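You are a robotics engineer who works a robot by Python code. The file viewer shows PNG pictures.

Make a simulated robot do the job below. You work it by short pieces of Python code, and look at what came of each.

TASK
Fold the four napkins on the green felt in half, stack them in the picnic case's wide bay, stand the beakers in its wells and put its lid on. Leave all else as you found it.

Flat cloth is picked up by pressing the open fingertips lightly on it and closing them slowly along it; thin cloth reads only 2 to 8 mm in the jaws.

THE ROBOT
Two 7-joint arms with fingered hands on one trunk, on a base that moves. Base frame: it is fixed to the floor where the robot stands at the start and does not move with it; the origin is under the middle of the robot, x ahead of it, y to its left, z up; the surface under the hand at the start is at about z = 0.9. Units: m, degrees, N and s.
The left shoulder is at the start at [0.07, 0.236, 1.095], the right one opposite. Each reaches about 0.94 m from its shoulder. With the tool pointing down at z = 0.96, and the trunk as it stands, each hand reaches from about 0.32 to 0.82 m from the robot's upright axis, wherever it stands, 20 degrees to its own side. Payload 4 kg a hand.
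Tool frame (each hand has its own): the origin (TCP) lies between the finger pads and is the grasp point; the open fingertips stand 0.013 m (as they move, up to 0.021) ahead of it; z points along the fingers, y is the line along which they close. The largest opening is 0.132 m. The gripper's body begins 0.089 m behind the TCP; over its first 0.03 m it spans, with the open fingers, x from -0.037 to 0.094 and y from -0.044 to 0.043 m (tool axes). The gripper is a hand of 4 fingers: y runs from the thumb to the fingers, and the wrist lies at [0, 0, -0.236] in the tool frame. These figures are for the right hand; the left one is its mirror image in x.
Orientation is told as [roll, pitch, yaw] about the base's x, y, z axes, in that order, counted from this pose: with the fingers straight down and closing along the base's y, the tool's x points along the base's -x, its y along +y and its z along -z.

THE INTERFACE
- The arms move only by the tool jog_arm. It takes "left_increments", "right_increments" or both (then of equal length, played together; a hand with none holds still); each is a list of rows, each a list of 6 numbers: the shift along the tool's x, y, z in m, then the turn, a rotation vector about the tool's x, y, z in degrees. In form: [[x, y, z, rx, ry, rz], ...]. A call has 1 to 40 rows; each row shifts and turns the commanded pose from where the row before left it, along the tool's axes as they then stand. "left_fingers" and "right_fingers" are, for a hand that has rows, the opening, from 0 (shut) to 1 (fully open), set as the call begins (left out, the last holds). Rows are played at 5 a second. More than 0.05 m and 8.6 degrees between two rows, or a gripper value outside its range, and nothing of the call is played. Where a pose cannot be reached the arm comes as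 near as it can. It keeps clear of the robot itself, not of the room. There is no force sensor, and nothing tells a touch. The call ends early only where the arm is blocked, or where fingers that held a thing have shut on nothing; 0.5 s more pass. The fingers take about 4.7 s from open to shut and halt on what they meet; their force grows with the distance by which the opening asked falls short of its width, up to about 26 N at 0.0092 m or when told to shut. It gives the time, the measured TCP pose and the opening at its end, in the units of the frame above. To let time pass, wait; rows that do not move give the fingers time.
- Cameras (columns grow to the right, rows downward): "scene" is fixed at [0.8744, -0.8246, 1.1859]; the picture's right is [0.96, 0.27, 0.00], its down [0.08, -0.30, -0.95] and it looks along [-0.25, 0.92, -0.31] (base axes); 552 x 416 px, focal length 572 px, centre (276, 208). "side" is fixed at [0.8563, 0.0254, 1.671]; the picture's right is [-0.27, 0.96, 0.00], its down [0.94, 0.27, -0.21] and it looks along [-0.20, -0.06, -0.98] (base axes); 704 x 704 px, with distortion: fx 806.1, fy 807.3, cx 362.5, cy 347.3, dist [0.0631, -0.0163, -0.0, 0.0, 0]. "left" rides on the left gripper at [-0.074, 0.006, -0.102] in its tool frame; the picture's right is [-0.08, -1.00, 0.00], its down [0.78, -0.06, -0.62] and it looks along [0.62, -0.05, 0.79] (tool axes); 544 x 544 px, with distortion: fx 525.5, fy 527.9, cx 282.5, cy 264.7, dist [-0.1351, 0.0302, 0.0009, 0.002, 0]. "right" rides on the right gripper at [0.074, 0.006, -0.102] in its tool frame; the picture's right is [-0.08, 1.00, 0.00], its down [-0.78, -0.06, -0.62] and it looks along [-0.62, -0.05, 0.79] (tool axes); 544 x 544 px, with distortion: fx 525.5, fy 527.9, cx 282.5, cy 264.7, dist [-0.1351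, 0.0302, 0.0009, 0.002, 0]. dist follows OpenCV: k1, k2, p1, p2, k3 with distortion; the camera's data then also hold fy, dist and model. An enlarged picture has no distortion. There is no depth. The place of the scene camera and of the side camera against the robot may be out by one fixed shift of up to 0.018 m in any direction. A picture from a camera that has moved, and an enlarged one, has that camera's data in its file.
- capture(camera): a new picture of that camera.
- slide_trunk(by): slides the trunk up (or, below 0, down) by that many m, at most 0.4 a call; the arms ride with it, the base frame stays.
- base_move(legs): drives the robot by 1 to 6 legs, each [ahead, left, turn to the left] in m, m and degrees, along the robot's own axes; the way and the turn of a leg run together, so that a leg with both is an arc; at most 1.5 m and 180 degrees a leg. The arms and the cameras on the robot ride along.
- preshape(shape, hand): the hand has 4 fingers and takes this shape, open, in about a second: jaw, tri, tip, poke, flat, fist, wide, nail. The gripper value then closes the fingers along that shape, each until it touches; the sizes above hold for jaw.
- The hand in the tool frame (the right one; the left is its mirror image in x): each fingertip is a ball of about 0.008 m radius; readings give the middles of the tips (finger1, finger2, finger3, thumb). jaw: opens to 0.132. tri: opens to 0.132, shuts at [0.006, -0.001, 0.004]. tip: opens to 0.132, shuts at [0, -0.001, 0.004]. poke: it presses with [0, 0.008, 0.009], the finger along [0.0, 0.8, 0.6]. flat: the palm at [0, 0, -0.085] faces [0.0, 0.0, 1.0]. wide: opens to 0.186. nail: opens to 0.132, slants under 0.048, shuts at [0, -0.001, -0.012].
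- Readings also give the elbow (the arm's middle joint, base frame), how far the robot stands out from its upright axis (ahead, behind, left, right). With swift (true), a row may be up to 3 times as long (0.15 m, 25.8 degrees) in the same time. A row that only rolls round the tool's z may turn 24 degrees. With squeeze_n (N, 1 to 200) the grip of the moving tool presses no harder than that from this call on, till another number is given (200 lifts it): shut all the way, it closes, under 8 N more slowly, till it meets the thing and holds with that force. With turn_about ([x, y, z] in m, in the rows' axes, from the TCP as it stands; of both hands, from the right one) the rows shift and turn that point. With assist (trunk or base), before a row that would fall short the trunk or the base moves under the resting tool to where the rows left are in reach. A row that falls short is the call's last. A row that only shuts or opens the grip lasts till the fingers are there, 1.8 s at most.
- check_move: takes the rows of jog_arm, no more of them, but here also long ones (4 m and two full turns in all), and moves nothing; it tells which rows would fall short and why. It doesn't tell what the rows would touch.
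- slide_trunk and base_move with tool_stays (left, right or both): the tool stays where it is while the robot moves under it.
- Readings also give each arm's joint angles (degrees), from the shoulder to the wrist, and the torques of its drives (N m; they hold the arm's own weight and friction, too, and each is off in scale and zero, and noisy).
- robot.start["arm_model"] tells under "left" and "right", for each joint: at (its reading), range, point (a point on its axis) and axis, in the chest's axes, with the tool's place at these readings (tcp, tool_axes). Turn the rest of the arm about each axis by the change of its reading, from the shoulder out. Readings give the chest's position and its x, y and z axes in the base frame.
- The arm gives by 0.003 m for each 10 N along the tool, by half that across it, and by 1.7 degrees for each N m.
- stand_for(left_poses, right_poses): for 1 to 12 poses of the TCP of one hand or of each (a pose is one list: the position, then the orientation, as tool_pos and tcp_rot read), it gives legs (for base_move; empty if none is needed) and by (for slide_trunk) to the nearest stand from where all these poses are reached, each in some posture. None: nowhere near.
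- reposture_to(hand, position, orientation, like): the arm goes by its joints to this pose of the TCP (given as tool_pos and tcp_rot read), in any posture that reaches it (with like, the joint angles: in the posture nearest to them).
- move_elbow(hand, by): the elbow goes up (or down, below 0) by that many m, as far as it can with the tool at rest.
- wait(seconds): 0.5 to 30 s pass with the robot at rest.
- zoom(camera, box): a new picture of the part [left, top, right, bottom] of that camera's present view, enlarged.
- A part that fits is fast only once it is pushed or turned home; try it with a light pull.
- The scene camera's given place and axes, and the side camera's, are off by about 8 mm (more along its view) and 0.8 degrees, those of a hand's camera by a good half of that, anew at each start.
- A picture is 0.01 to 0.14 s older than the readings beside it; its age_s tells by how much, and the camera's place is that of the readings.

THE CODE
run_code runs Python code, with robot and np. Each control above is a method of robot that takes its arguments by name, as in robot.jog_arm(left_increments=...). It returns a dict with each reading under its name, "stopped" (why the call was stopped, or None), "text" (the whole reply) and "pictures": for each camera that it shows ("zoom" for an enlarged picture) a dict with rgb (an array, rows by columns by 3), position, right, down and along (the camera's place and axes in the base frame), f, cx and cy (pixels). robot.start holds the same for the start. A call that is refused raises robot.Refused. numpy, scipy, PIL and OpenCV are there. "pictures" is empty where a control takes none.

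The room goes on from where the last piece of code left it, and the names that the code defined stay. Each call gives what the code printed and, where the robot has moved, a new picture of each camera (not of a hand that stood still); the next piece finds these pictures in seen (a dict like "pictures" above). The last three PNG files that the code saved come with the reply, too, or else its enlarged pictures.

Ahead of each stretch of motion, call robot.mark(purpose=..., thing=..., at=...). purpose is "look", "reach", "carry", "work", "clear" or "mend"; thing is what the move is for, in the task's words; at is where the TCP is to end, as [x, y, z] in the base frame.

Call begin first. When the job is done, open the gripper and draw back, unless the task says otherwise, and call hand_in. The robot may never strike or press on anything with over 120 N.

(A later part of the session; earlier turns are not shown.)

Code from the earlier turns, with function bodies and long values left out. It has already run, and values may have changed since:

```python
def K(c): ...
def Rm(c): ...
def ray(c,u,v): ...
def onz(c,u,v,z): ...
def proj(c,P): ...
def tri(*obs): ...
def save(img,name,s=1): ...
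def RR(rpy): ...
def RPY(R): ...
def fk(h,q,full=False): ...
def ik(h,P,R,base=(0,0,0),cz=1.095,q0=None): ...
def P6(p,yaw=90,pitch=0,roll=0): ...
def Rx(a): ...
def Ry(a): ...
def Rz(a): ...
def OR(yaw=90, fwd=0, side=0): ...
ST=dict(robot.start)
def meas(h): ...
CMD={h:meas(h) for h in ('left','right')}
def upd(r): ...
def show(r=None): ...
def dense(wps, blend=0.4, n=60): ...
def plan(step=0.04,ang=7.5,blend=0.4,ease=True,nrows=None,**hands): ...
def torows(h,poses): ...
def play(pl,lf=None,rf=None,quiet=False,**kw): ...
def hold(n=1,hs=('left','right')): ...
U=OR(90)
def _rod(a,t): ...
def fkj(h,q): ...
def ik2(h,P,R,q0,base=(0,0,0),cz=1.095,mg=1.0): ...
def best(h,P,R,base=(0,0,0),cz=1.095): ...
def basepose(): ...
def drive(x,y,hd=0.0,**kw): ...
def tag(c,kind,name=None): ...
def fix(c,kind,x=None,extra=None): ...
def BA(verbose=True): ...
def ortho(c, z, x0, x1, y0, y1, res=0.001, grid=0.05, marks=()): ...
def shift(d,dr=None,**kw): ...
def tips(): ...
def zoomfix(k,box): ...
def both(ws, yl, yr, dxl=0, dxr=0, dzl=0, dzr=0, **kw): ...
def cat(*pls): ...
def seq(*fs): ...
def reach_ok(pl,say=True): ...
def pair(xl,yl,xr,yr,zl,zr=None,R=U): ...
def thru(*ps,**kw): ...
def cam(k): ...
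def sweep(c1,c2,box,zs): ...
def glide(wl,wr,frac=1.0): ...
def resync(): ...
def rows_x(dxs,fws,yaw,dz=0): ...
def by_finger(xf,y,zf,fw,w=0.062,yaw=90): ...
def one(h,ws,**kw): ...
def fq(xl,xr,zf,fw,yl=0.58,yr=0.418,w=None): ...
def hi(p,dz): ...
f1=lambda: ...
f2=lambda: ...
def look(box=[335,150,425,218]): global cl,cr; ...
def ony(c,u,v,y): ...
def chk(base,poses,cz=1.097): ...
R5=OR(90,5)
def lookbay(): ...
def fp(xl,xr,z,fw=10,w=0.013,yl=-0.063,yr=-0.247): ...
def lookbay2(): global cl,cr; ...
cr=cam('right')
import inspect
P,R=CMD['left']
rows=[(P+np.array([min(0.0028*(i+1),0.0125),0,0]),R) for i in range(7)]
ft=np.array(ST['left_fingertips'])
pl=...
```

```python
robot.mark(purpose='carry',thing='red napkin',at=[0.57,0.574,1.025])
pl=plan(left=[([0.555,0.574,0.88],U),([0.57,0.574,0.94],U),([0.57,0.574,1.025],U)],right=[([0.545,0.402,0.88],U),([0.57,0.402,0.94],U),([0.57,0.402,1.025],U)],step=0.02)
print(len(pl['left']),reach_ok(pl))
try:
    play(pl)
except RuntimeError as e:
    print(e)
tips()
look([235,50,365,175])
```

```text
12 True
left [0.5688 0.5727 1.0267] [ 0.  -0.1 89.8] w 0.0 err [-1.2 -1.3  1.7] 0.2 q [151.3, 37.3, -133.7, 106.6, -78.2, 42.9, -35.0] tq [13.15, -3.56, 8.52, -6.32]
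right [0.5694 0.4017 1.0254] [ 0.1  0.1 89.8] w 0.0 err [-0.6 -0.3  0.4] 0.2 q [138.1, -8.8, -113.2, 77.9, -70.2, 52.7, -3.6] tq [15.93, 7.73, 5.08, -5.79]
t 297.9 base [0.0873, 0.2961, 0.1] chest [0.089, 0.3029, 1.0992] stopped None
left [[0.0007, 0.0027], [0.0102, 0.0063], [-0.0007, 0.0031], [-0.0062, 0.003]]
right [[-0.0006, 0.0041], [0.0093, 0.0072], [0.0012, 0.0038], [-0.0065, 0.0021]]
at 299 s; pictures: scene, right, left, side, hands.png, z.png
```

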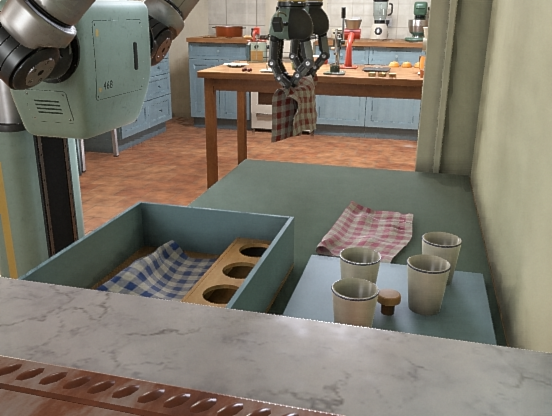

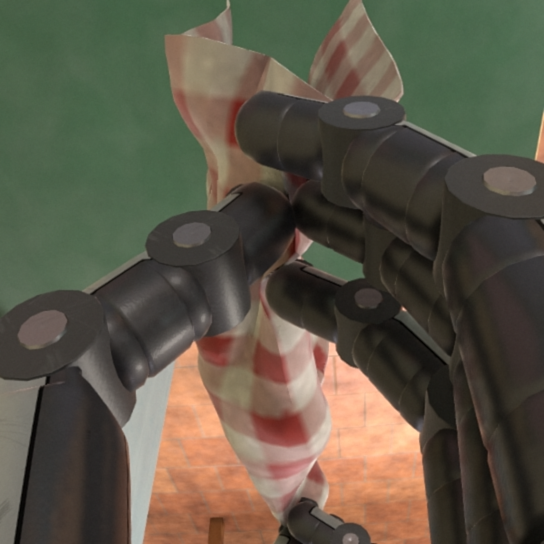

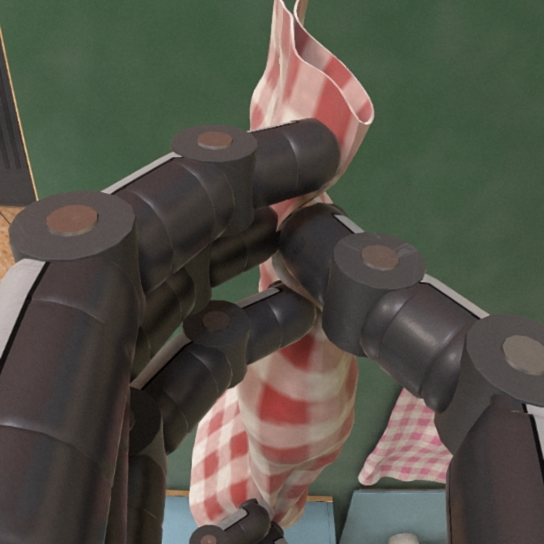

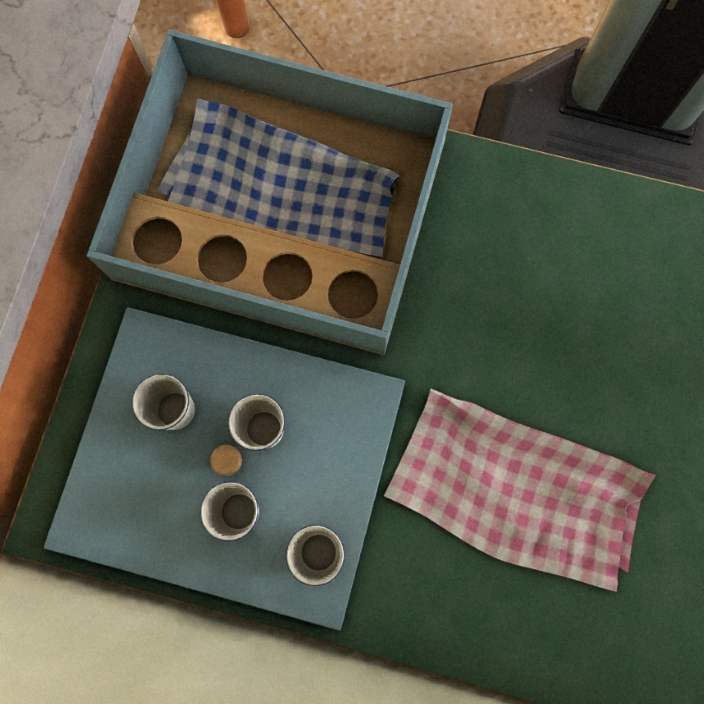

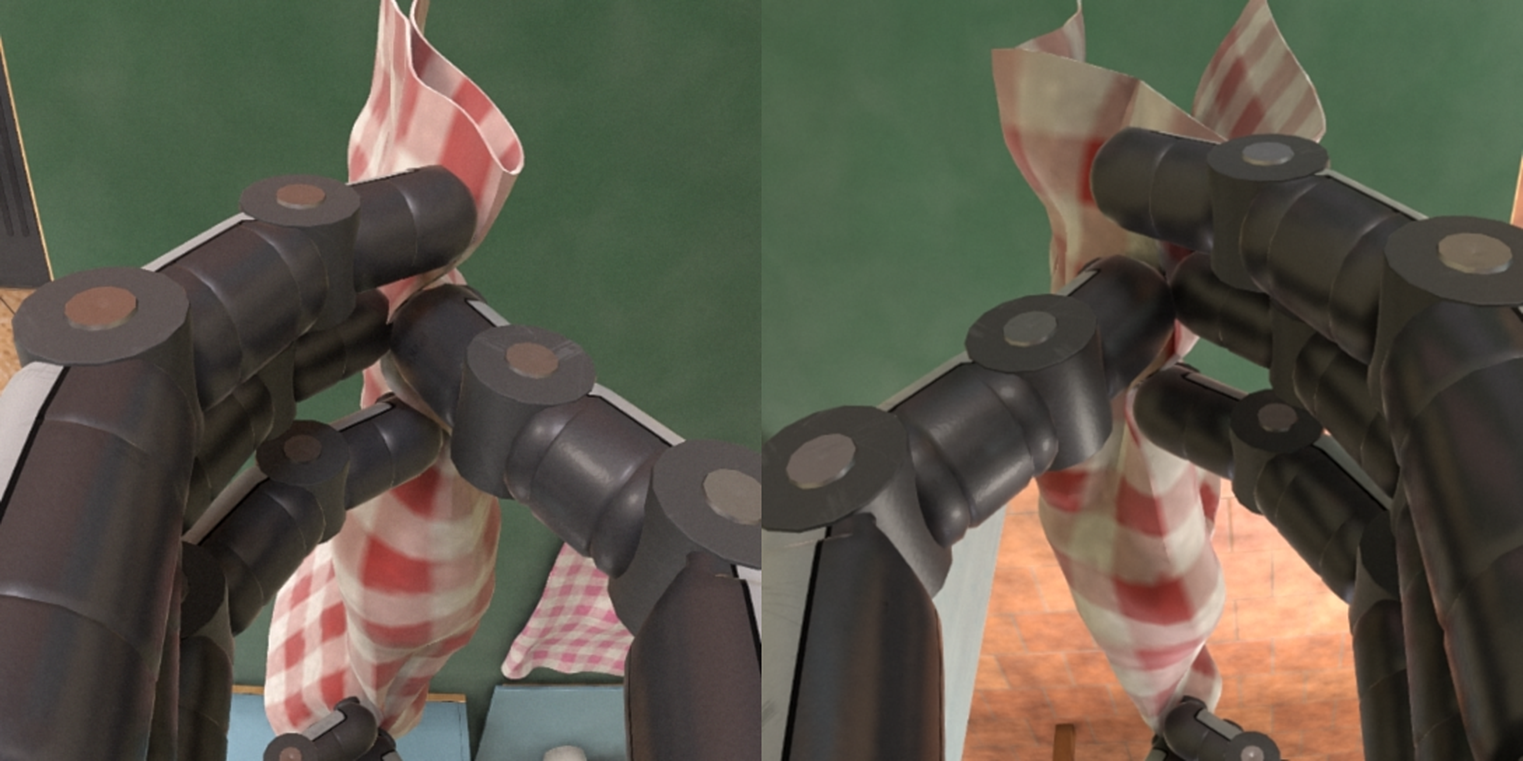

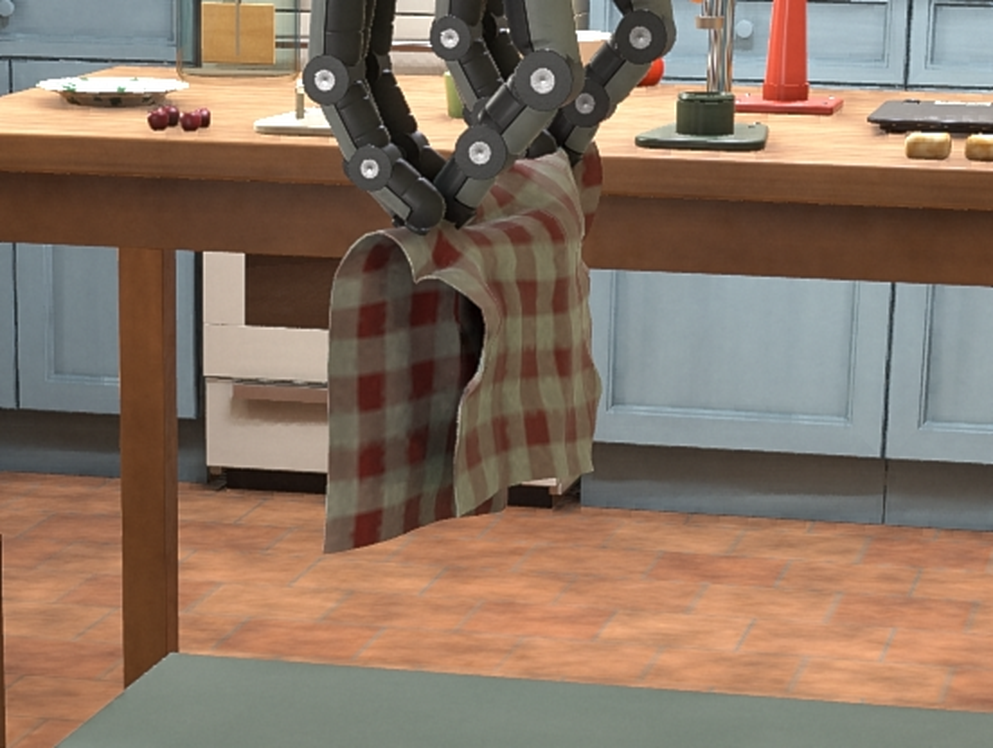

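```python
R10=OR(90,10)
poses=[('left',[0.60,-0.074,1.035],U),('right',[0.60,-0.244,1.035],U),('left',[0.615,-0.074,0.965],R10),('right',[0.615,-0.244,0.965],R10),
('left',[0.477,-0.074,0.825],U),('right',[0.477,-0.244,0.825],U),('left',[0.474,-0.074,0.836],OR(90,-12)),('right',[0.474,-0.244,0.836],OR(90,-12)),
('left',[0.73,0.268,0.7935],OR(90,-2)),('right',[0.72,0.098,0.7935],OR(90,-2)),('right',[0.71,0.098,0.90],U)]
for b in [(0.10,0.04,0),(0.11,0.03,0),(0.12,0.02,0),(0.12,0.04,0),(0.13,0.0,0)]:
    print(b)
    for o,p in zip(chk(b,poses),poses): print('   ',p[1],o)
```

```text
(0.1, 0.04, 0)
    [0.6, -0.074, 1.035] ('l', [143, -14, -123, 73, -58, 62, 0], np.float64(0.0))
    [0.6, -0.244, 1.035] ('r', [156, 32, -146, 103, -69, 48, -37], np.float64(0.0))
    [0.615, -0.074, 0.965] ('l', [137, -11, -119, 85, -56, 39, 9], np.float64(0.0))
    [0.615, -0.244, 0.965] ('r', [150, 43, -140, 115, -65, 27, -28], np.float64(0.0))
    [0.477, -0.074, 0.825] ('l', [123, -10, -113, 105, -53, 25, 27], np.float64(0.0))
    [0.477, -0.244, 0.825] ('r', [139, 55, -141, 137, -65, 12, -17], np.float64(0.0))
    [0.474, -0.074, 0.836] ('l', [121, -9, -114, 98, -53, 38, 20], np.float64(0.0))
    [0.474, -0.244, 0.836] ('r', [136, 48, -141, 128, -67, 27, -22], np.float64(0.0))
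    [0.73, 0.268, 0.7935] ('l', [113, 21, -135, 75, -61, 31, -37], np.float64(0.0))
    [0.72, 0.098, 0.7935] ('r', [111, -16, -140, 56, -49, 48, -9], np.float64(0.0))
    [0.71, 0.098, 0.9] ('r', [125, -14, -138, 64, -49, 54, -6], np.float64(0.0))
(0.11, 0.03, 0)
    [0.6, -0.074, 1.035] ('l', [144, -12, -122, 78, -56, 61, 3], np.float64(0.0))
    [0.6, -0.244, 1.035] ('r', [156, 33, -142, 105, -71, 47, -35], np.float64(0.0))
    [0.615, -0.074, 0.965] ('l', [137, -9, -117, 89, -57, 38, 10], np.float64(0.0))
    [0.615, -0.244, 0.965] ('r', [150, 43, -138, 117, -65, 26, -25], np.float64(0.0))
    [0.477, -0.074, 0.825] ('l', [124, -9, -113, 108, -53, 23, 28], np.float64(0.0))
    [0.477, -0.244, 0.825] ('r', [138, 54, -140, 139, -65, 11, -14], np.float64(0.0))
    [0.474, -0.074, 0.836] ('l', [121, -7, -114, 101, -52, 36, 21], np.float64(0.0))
    [0.474, -0.244, 0.836] ('r', [136, 48, -140, 130, -66, 26, -19], np.float64(0.0))
    [0.73, 0.268, 0.7935] ('l', [114, 23, -136, 79, -60, 30, -36], np.float64(0.0))
    [0.72, 0.098, 0.7935] ('r', [110, -16, -136, 56, -54, 45, -11], np.float64(0.0))
    [0.71, 0.098, 0.9] ('r', [125, -15, -136, 65, -50, 53, -5], np.float64(0.0))
(0.12, 0.02, 0)
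    [0.6, -0.074, 1.035] ('l', [144, -9, -120, 82, -58, 59, 3], np.float64(0.0))
    [0.6, -0.244, 1.035] ('r', [157, 33, -141, 108, -70, 47, -32], np.float64(0.0))
    [0.615, -0.074, 0.965] ('l', [138, -7, -116, 92, -57, 37, 11], np.float64(0.0))
    [0.615, -0.244, 0.965] ('r', [150, 43, -137, 119, -66, 26, -23], np.float64(0.0))
    [0.477, -0.074, 0.825] ('l', [124, -8, -112, 111, -53, 22, 30], np.float64(0.0))
    [0.477, -0.244, 0.825] ('r', [138, 53, -139, 142, -65, 11, -11], np.float64(0.0))
    [0.474, -0.074, 0.836] ('l', [121, -5, -113, 104, -52, 35, 23], np.float64(0.0))
    [0.474, -0.244, 0.836] ('r', [136, 48, -139, 132, -65, 26, -16], np.float64(0.0))
    [0.73, 0.268, 0.7935] ('l', [115, 26, -135, 82, -61, 28, -36], np.float64(0.0))
    [0.72, 0.098, 0.7935] ('r', [111, -17, -137, 59, -51, 45, -7], np.float64(0.0))
    [0.71, 0.098, 0.9] ('r', [125, -15, -135, 66, -50, 52, -4], np.float64(0.0))
(0.12, 0.04, 0)
    [0.6, -0.074, 1.035] ('l', [144, -12, -121, 78, -56, 60, 4], np.float64(0.0))
    [0.6, -0.244, 1.035] ('r', [158, 35, -144, 107, -71, 47, -35], np.float64(0.0))
    [0.615, -0.074, 0.965] ('l', [138, -10, -116, 89, -57, 38, 11], np.float64(0.0))
    [0.615, -0.244, 0.965] ('r', [151, 45, -139, 119, -67, 26, -26], np.float64(0.0))
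    [0.477, -0.074, 0.825] ('l', [124, -11, -112, 108, -53, 24, 30], np.float64(0.0))
    [0.477, -0.244, 0.825] ('r', [141, 56, -142, 141, -66, 11, -15], np.float64(0.0))
    [0.474, -0.074, 0.836] ('l', [121, -8, -113, 101, -52, 36, 23], np.float64(0.0))
    [0.474, -0.244, 0.836] ('r', [138, 50, -141, 132, -67, 26, -20], np.float64(0.0))
    [0.73, 0.268, 0.7935] ('l', [116, 23, -138, 83, -57, 30, -32], np.float64(0.0))
    [0.72, 0.098, 0.7935] ('r', [112, -14, -136, 63, -51, 43, -8], np.float64(0.0))
    [0.71, 0.098, 0.9] ('r', [126, -12, -134, 70, -51, 50, -5], np.float64(0.0))
(0.13, 0.0, 0)
    [0.6, -0.074, 1.035] ('l', [145, -5, -118, 87, -59, 56, 4], np.float64(0.0))
    [0.6, -0.244, 1.035] ('r', [156, 33, -138, 110, -70, 47, -28], np.float64(0.0))
    [0.615, -0.074, 0.965] ('l', [138, -3, -115, 97, -57, 35, 12], np.float64(0.0))
    [0.615, -0.244, 0.965] ('r', [150, 41, -135, 122, -65, 26, -18], np.float64(0.0))
    [0.477, -0.074, 0.825] ('l', [125, -5, -112, 116, -52, 21, 31], np.float64(0.0))
    [0.477, -0.244, 0.825] ('r', [112, 58, -105, 143, -83, 10, -6], np.float64(2.3))
    [0.474, -0.074, 0.836] ('l', [121, -2, -113, 109, -52, 33, 24], np.float64(0.0))
    [0.474, -0.244, 0.836] ('r', [136, 46, -137, 135, -63, 26, -11], np.float64(0.0))
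    [0.73, 0.268, 0.7935] ('l', [117, 28, -138, 85, -59, 28, -37], np.float64(0.0))
    [0.72, 0.098, 0.7935] ('r', [109, -19, -132, 56, -57, 43, -10], np.float64(0.0))
    [0.71, 0.098, 0.9] ('r', [124, -17, -131, 64, -56, 51, -6], np.float64(0.0))
at 299 s; pictures: none, as the robot has not moved
```

```python
robot.mark(purpose='carry',thing='red napkin',at=[0.60,-0.074,0.99])
drive(0.108,0.03,0.0)
print(CMD)
yl,yr=-0.073,-0.245
zl=CMD['left'][0][2]
pl=plan(left=[([0.592,0.18,1.04],U),([0.596,-0.04,1.04],U),([0.600,yl,1.025],U),([0.603,yl,0.995],R5)],
        right=[([0.592,0.18-0.172,1.04],U),([0.596,-0.04-0.172,1.04],U),([0.600,yr,1.025],U),([0.603,yr,0.995],R5)],step=0.035)
print(len(pl['left']))
if reach_ok(pl):
    play(pl)
tips()
z=zoomfix('side',[100,20,460,380]);save(np.clip(z['rgb']*1.3,0,255),'side.png',1.4)
look([120,90,320,300])
```

```text
left [0.5904 0.3041 1.0274] [ 0.  -0.2 89.6] w 0.0 err [-0.7 -0.4  1. ] 0.0 q [151.3, 37.2, -133.7, 106.6, -78.2, 42.9, -35.1] tq [12.83, -3.58, 7.49, -6.62]
right [0.5911 0.1325 1.0259] [ 0.   0.  89.6] w 0.0 err [-0.2 -0.3  0.6] 0.0 q [138.2, -8.8, -113.3, 77.8, -70.2, 52.7, -3.7] tq [15.83, 6.47, 4.9, -6.23]
t 301.2 base [0.1071, 0.0364, -0.1] chest [0.1095, 0.0358, 1.0991] stopped None
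{'left': (array([0.5911, 0.3045, 1.0264]), array([[-0.007 , -1.    ,  0.    ],
       [-1.    ,  0.007 ,  0.0035],
       [-0.0035,  0.    , -1.    ]])), 'right': (array([0.5913, 0.1328, 1.0253]), array([[-0.007, -1.   ,  0.   ],
       [-1.   ,  0.007,  0.   ],
       [ 0.   ,  0.   , -1.   ]]))}
13
left [ 0.6038 -0.0717  0.9959] [-4.8  0.2 90.1] w 0.0 err [0.8 1.3 0.9] 0.3 q [136.1, -8.3, -113.1, 82.0, -65.9, 44.2, 1.7] tq [14.55, 8.7, 6.79, -7.22]
right [ 0.6029 -0.2436  0.9958] [-4.8 -0.2 90.2] w 0.0 err [-0.1  1.4  0.8] 0.3 q [150.4, 40.9, -135.4, 111.3, -72.2, 34.8, -30.7] tq [13.73, -7.45, 7.06, -4.93]
t 305.7 base [0.1072, 0.0364, -0.1] chest [0.1097, 0.0336, 1.0988] stopped None
left [[0.0007, 0.0027], [0.0102, 0.0063], [-0.0007, 0.0031], [-0.0062, 0.003]]
right [[-0.0006, 0.0041], [0.0093, 0.0072], [0.0012, 0.0038], [-0.0065, 0.0021]]
at 306 s; pictures: scene, right, left, side, side.png, hands.png, z.png
```

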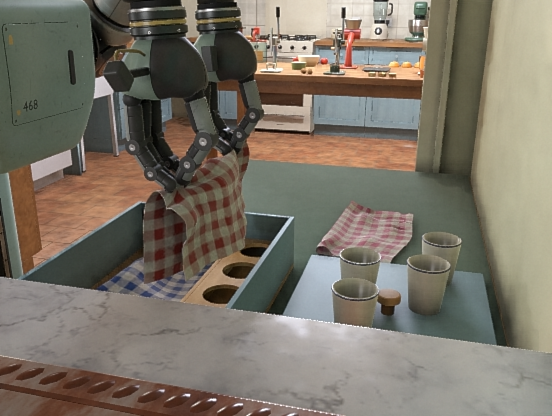

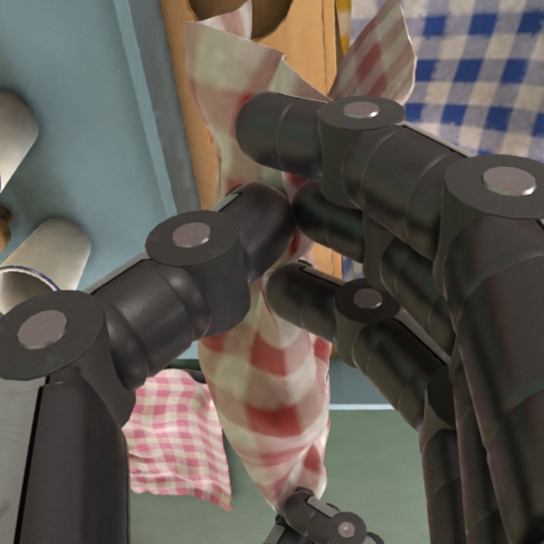

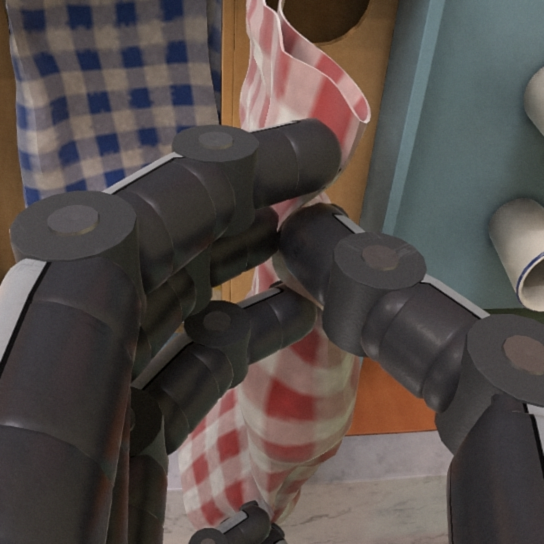

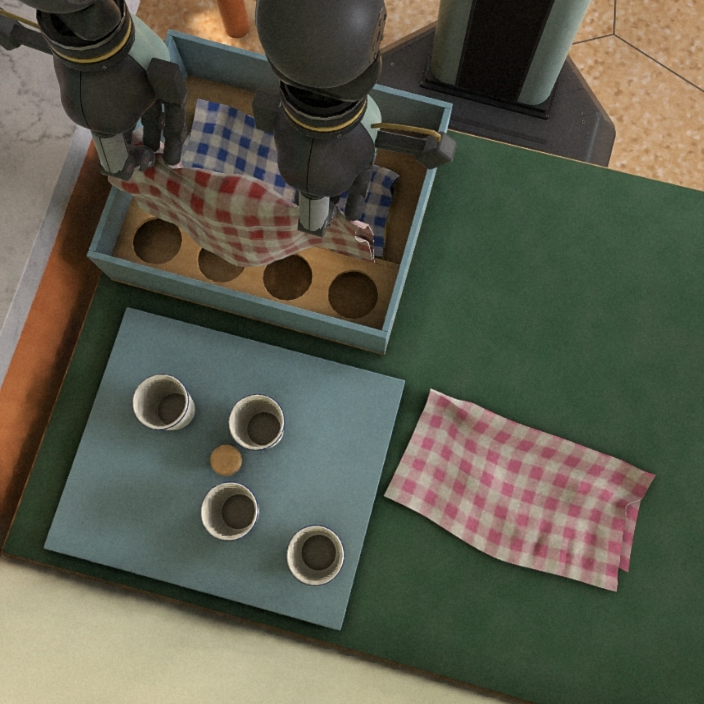

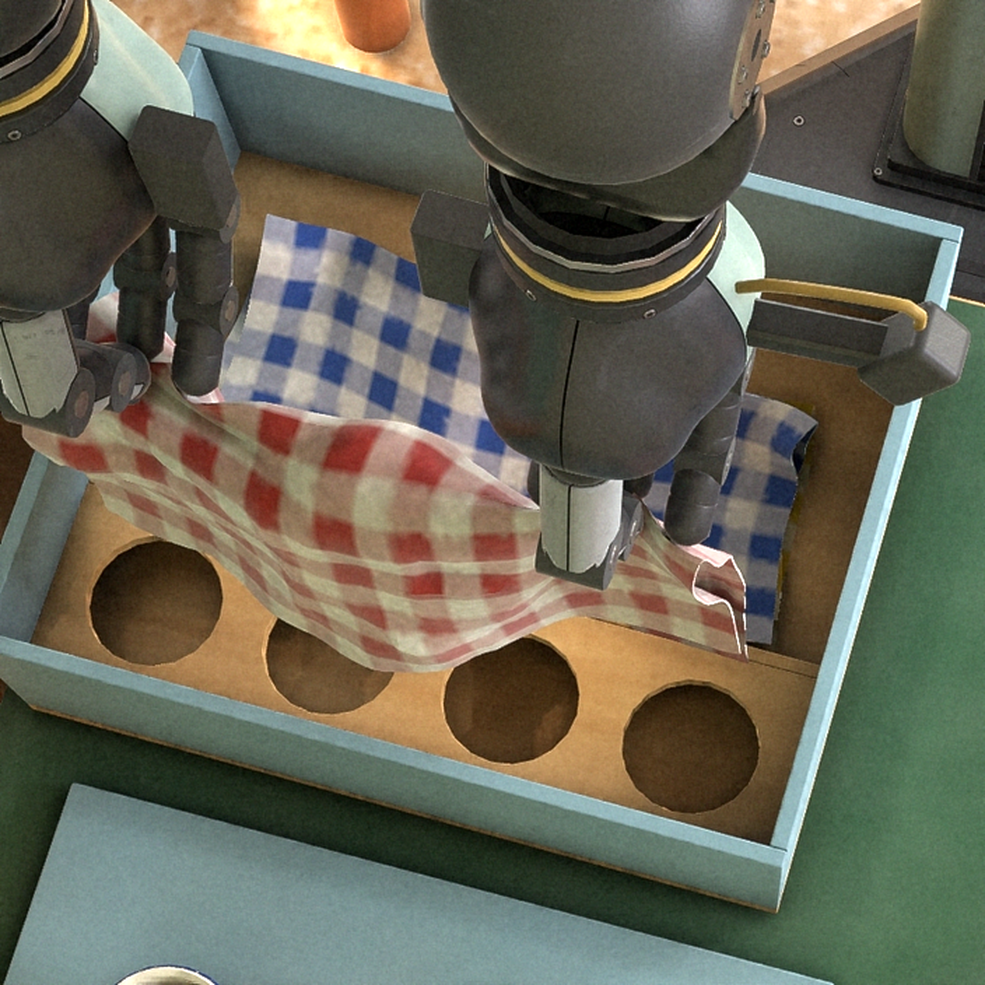

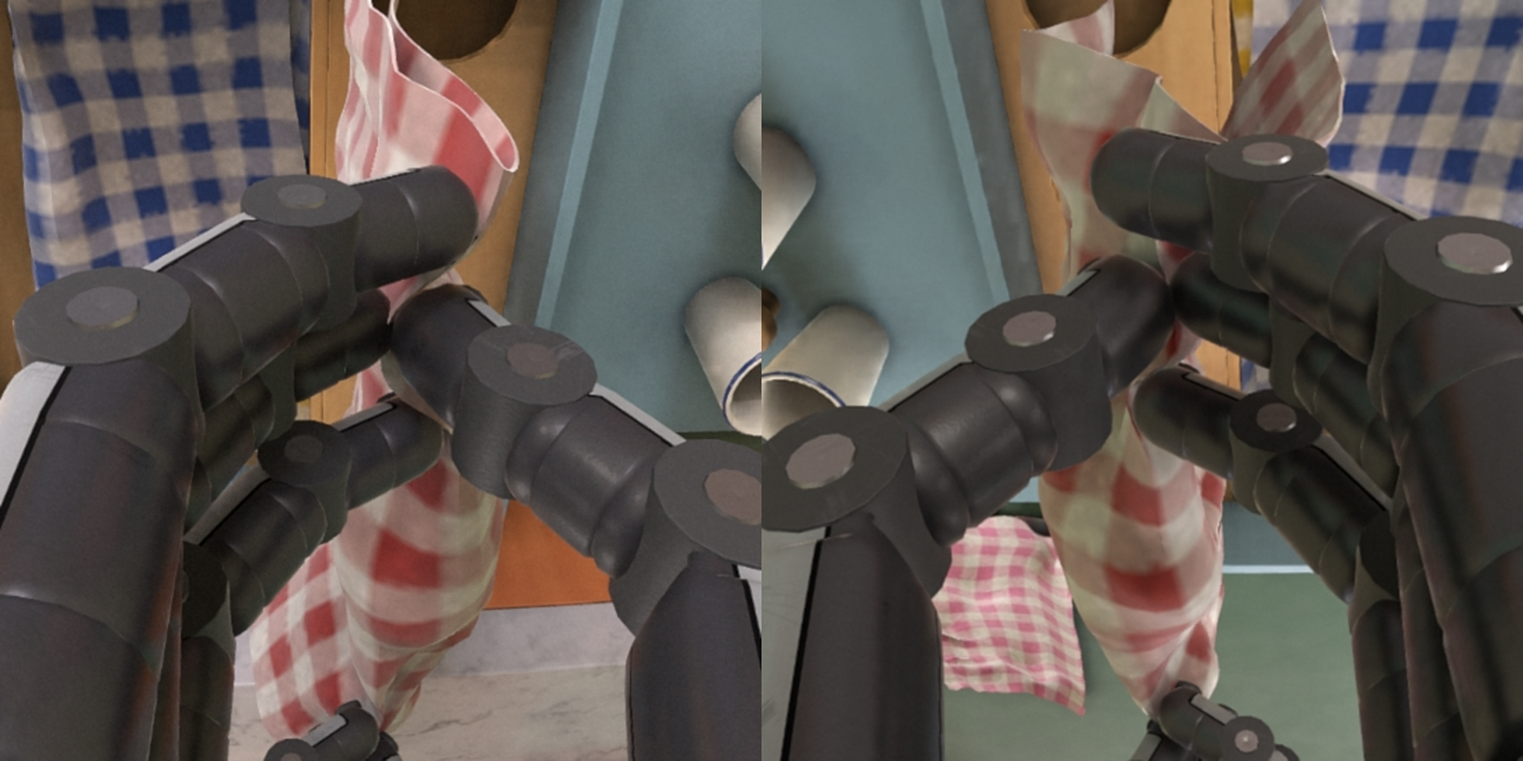

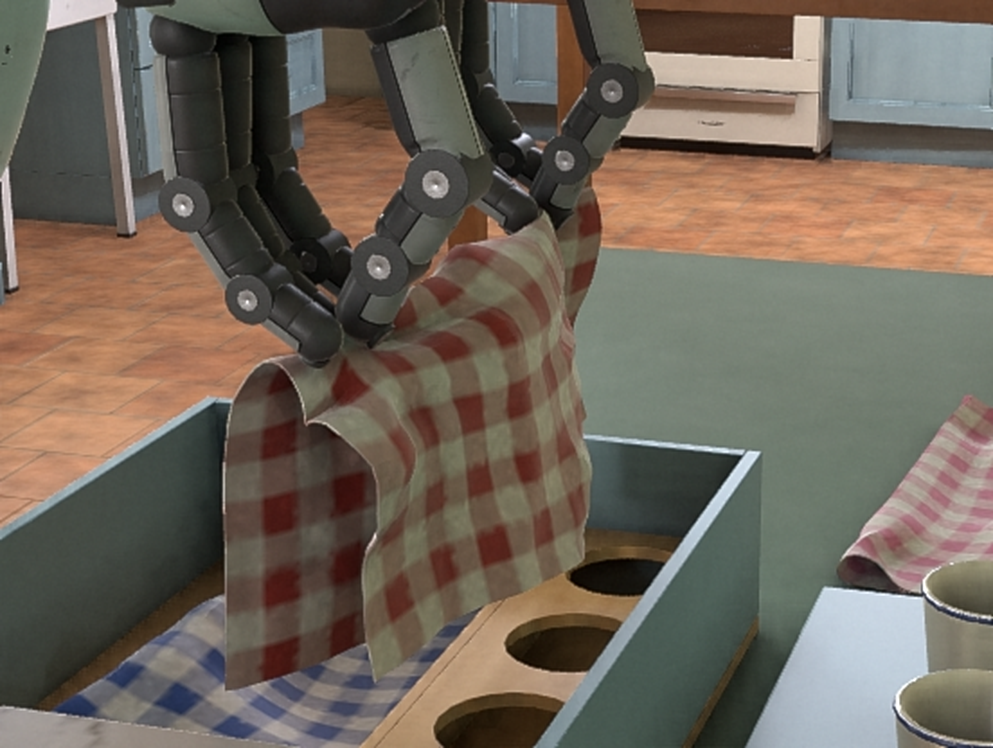

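```python
zs=zoomfix('scene',[120,90,320,300]); zd=zoomfix('side',[100,20,460,380])
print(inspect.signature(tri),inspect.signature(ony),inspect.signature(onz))
print('R bottom',tri((zs,226/1.8,689/1.8),(cr,395,-2)))
print('R top',tri((zs,375/1.8,680/1.8),(cr,250,0)), tri((zs,375/1.8,680/1.8),(zd,100/1.4,503/1.4)))
print('mid top',tri((zs,583/1.8,562/1.8),(zd,405/1.4,670/1.4)))
for z in (0.85,0.87,0.89): print(z,onz(zd,747/1.4,660/1.4,z),onz(zd,742/1.4,655/1.4,z))
a=zoomfix('left',[180,0,400,200]);b=zoomfix('right',[180,0,440,200])
save(np.hstack([a['rgb'],b['rgb']]),'hz.png',1.2)
zz=zoomfix('side',[330,190,410,280]);save(np.clip(zz['rgb']*1.3,0,255),'zz.png',1.2)
```

```text
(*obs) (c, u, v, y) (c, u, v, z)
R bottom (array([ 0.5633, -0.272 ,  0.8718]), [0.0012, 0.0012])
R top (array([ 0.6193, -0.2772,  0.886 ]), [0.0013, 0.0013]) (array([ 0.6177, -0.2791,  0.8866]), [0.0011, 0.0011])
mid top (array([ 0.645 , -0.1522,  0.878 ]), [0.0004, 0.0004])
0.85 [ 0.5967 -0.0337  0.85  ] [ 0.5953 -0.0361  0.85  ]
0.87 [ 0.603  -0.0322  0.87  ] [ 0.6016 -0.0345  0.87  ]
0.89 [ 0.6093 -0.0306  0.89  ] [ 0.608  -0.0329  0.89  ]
at 306 s; pictures: hz.png, zz.png
```

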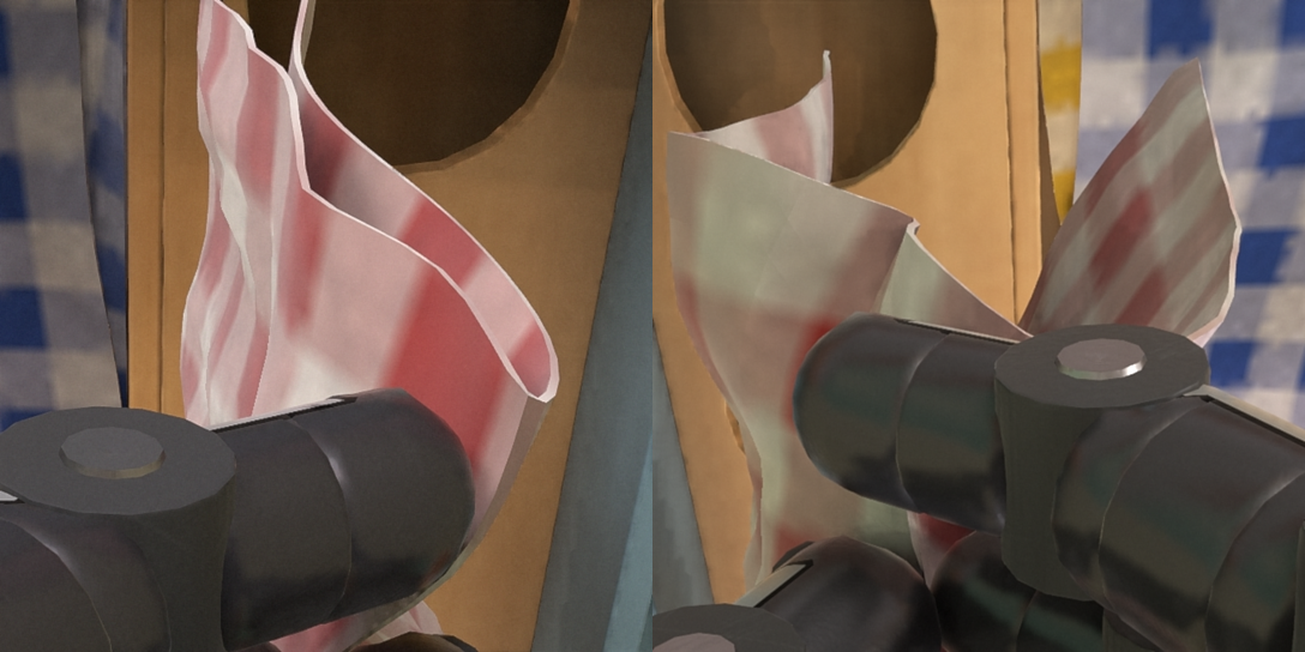

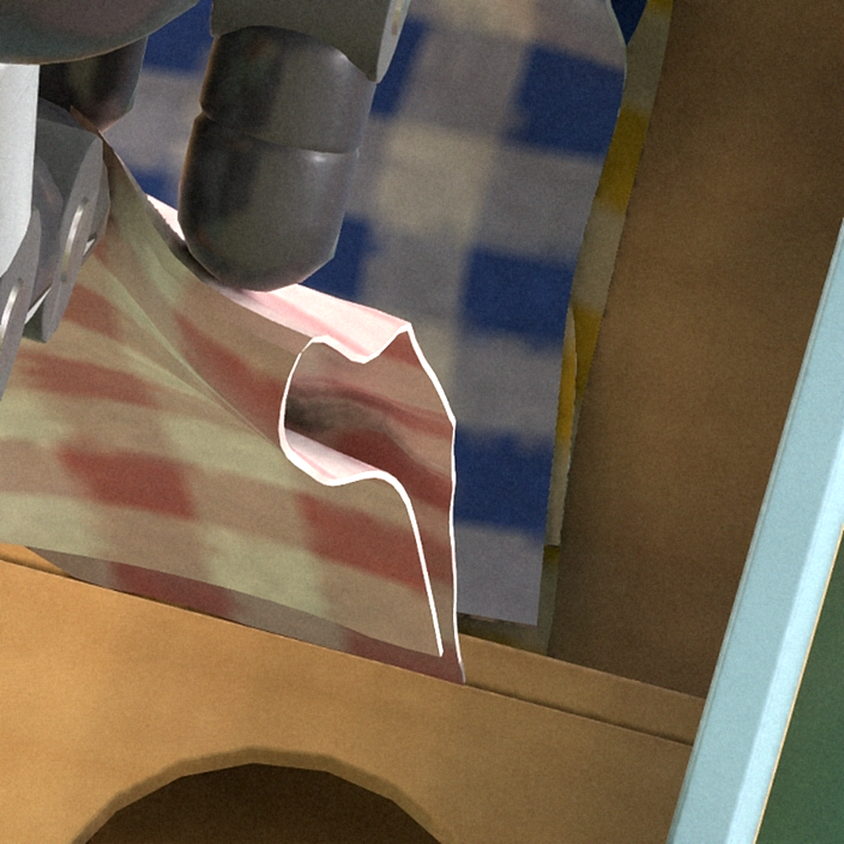

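```python
robot.mark(purpose='carry',thing='red napkin',at=[0.478,-0.073,0.832])
R8=OR(90,8)
L=[(0.590,0.968,R8),(0.586,0.946,R8),(0.570,0.925,R8),(0.536,0.889,R8),(0.502,0.855,OR(90,4)),(0.478,0.834,U)]
Rr=[(0.614,0.968,R8),(0.614,0.942,R8),(0.598,0.917,R8),(0.551,0.882,R8),(0.506,0.850,OR(90,4)),(0.478,0.830,U)]
pl=plan(left=[([x,yl,z],R) for x,z,R in L],right=[([x,yr,z],R) for x,z,R in Rr],step=0.022,blend=0.5)
print(len(pl['left']))
if reach_ok(pl):
    play(pl)
tips()
lookbay2()
```

```text
12
left [ 0.4778 -0.0723  0.8348] [ 0.2  0.  90. ] w 0.0 err [-0.2  0.7  0.8] 0.2 q [120.0, -7.1, -108.3, 106.6, -60.1, 22.3, 24.9] tq [14.0, 5.7, 9.04, -4.71]
right [ 0.4778 -0.2442  0.8312] [ 0.1 -0.1 90.1] w 0.0 err [-0.2  0.8  1.2] 0.2 q [135.0, 56.6, -134.0, 138.2, -69.9, 12.0, -15.7] tq [11.97, -7.89, 7.18, -1.28]
t 309.7 base [0.1072, 0.0364, -0.1] chest [0.1094, 0.0332, 1.1] stopped None
left [[0.0007, 0.0027], [0.0102, 0.0063], [-0.0007, 0.0031], [-0.0062, 0.003]]
right [[-0.0006, 0.0041], [0.0093, 0.0072], [0.0012, 0.0038], [-0.0065, 0.0021]]
at 310 s; pictures: scene, right, left, side, side.png, hands.png, z.png
```

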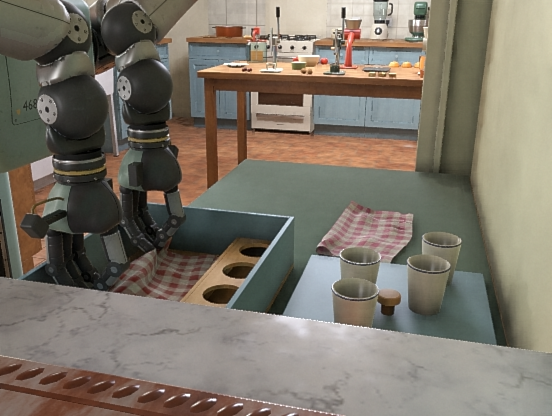

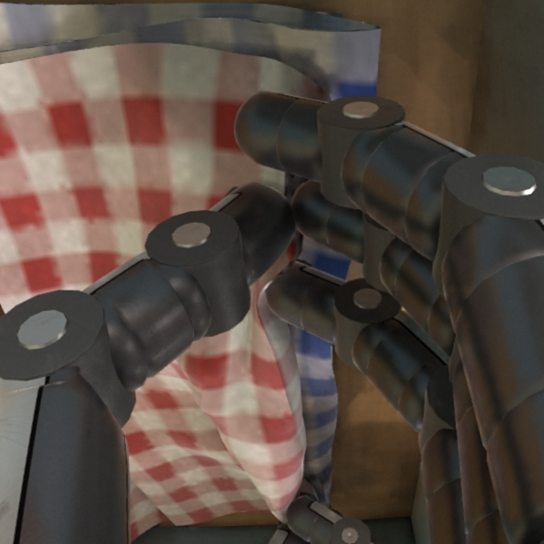

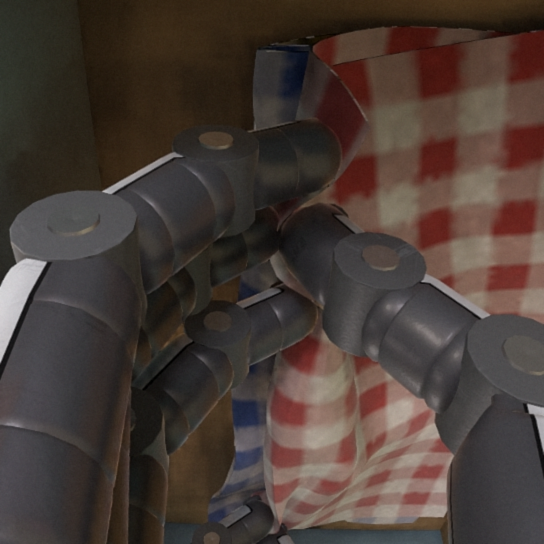

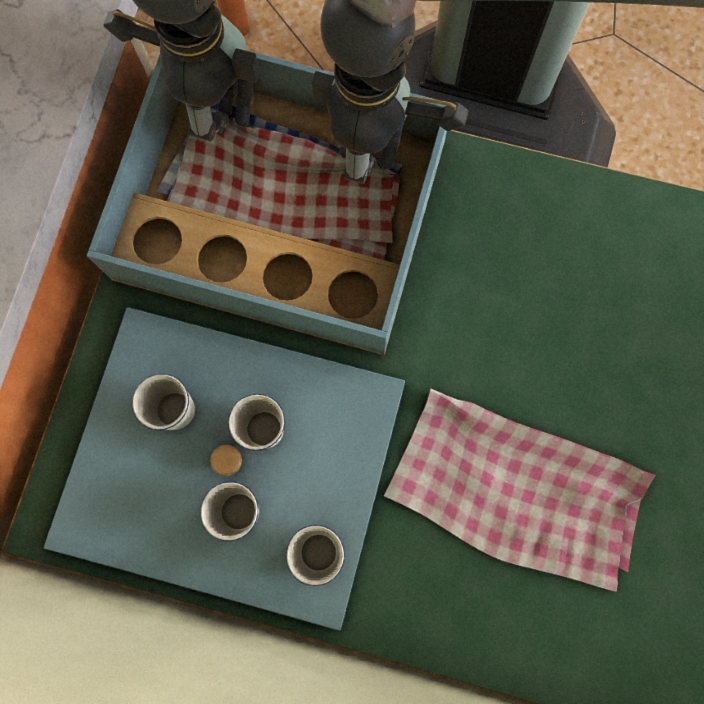

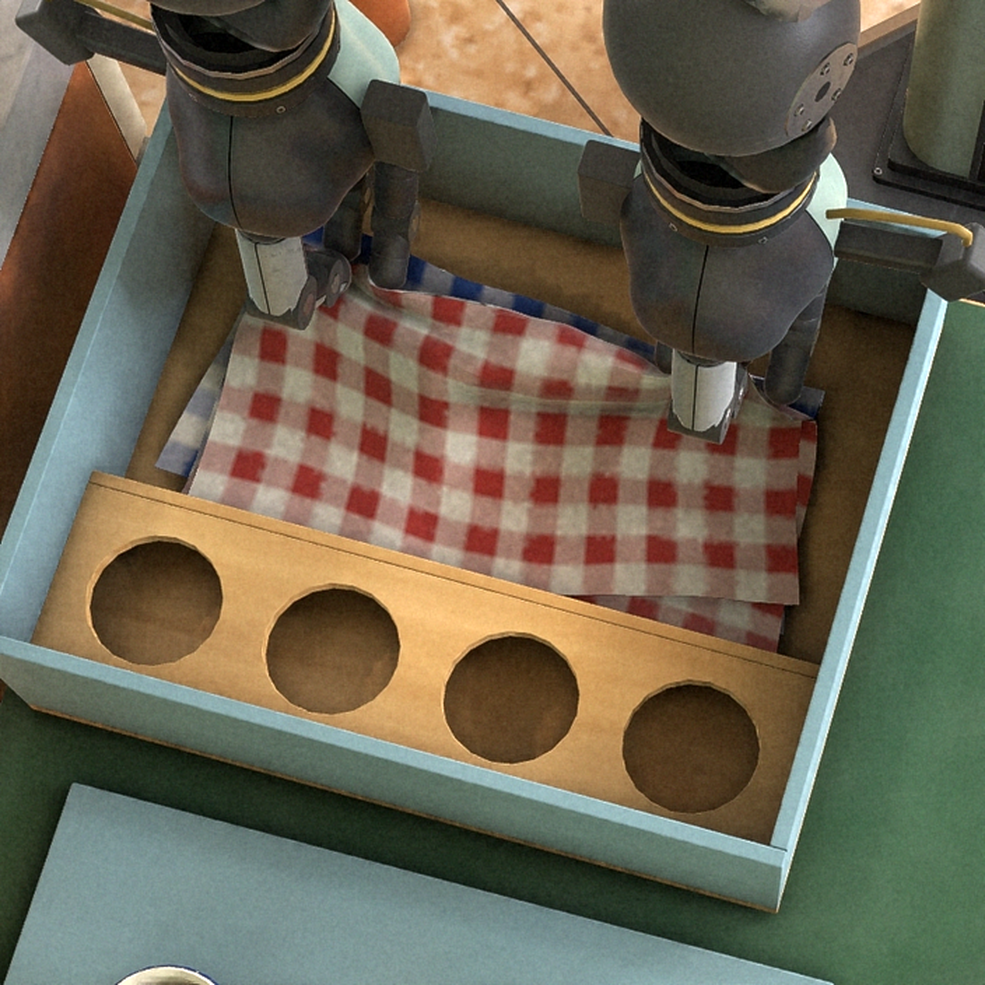

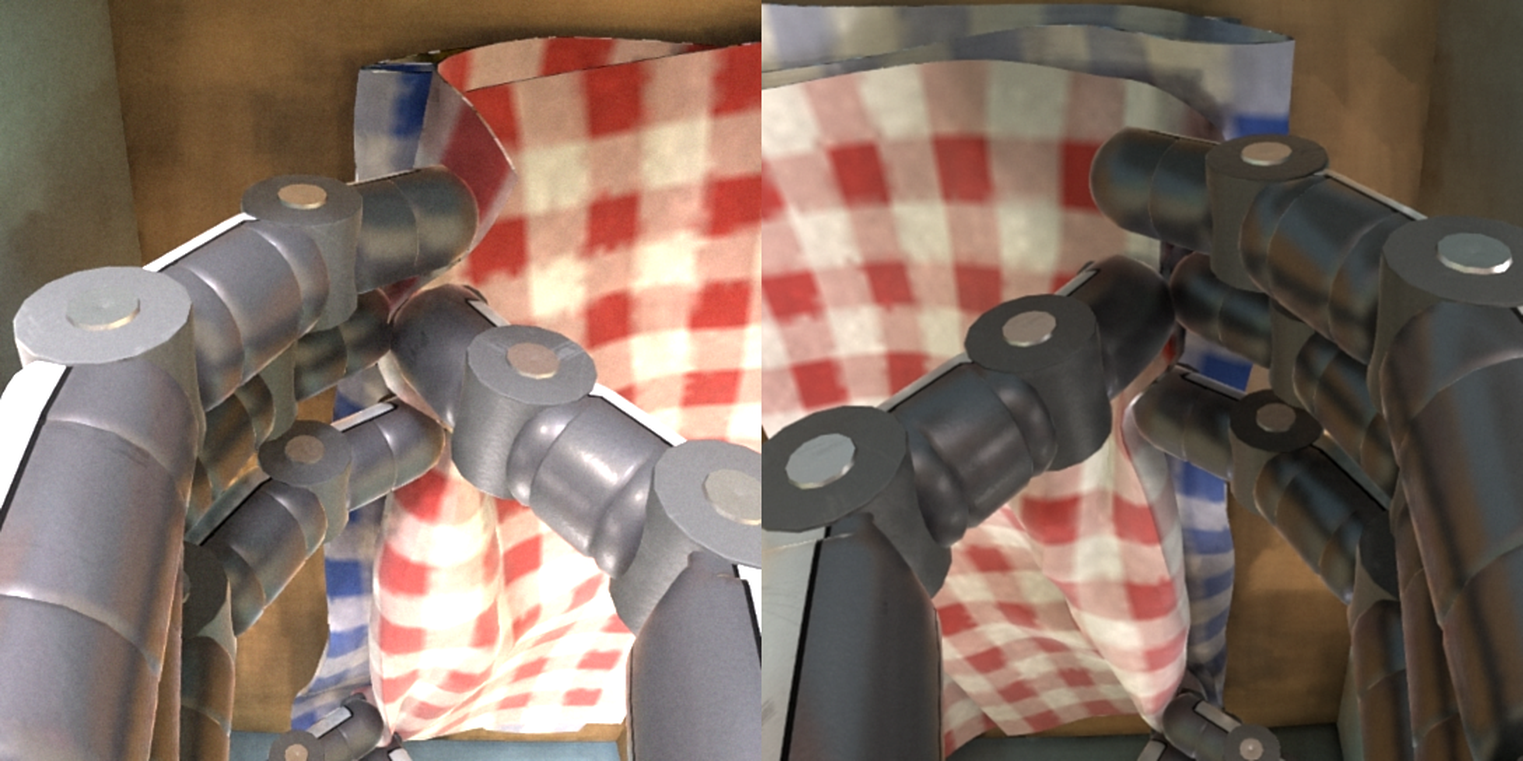

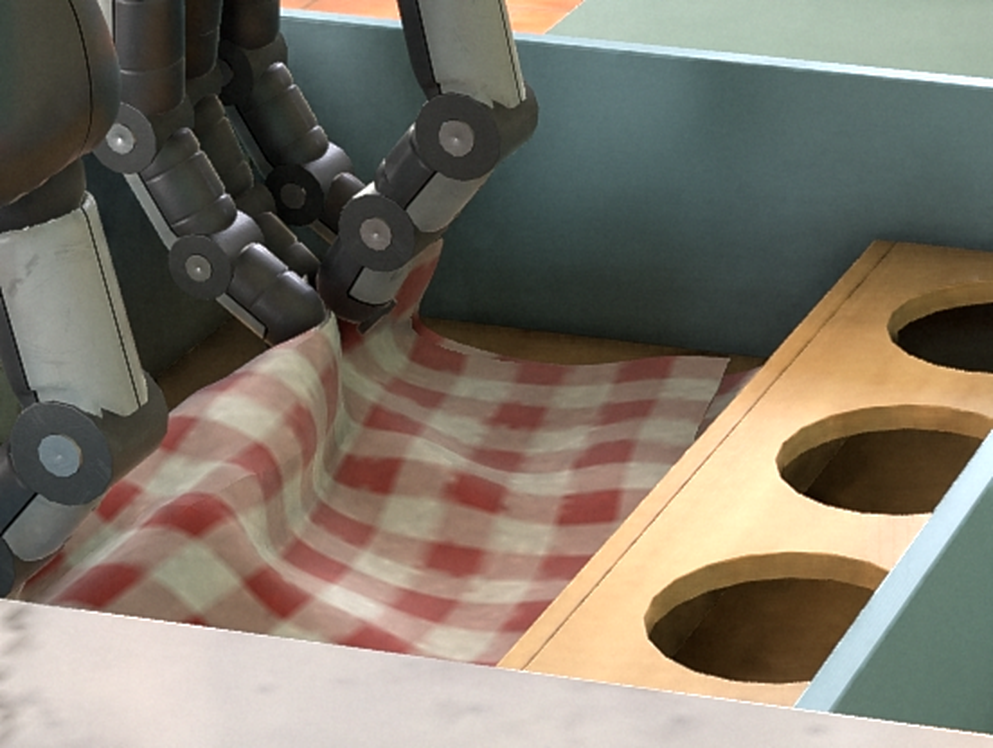

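```python
robot.mark(purpose='carry',thing='red napkin',at=[0.494,-0.073,0.828])
pl=plan(left=[([0.494,yl,0.828],U)],right=[([0.478,yr,0.828],U)],nrows=4,ease=False)
play(pl)
lookbay2()
```

```text
left [ 0.4943 -0.0718  0.8288] [ 0.2  0.  90. ] w 0.0 err [0.3 1.2 0.8] 0.2 q [119.2, -7.2, -110.0, 104.0, -59.8, 22.5, 22.3] tq [14.22, 6.26, 8.84, -4.29]
right [ 0.4775 -0.2436  0.8286] [ 0.1 -0.1 90.1] w 0.0 err [-0.5  1.4  0.6] 0.2 q [134.5, 56.5, -134.1, 138.2, -69.7, 11.5, -15.5] tq [11.28, -7.09, 6.77, -0.99]
t 310.8 base [0.1072, 0.0364, -0.1] chest [0.1096, 0.0332, 1.1] stopped None
at 311 s; pictures: scene, left, side, side.png, hands.png, z.png
```

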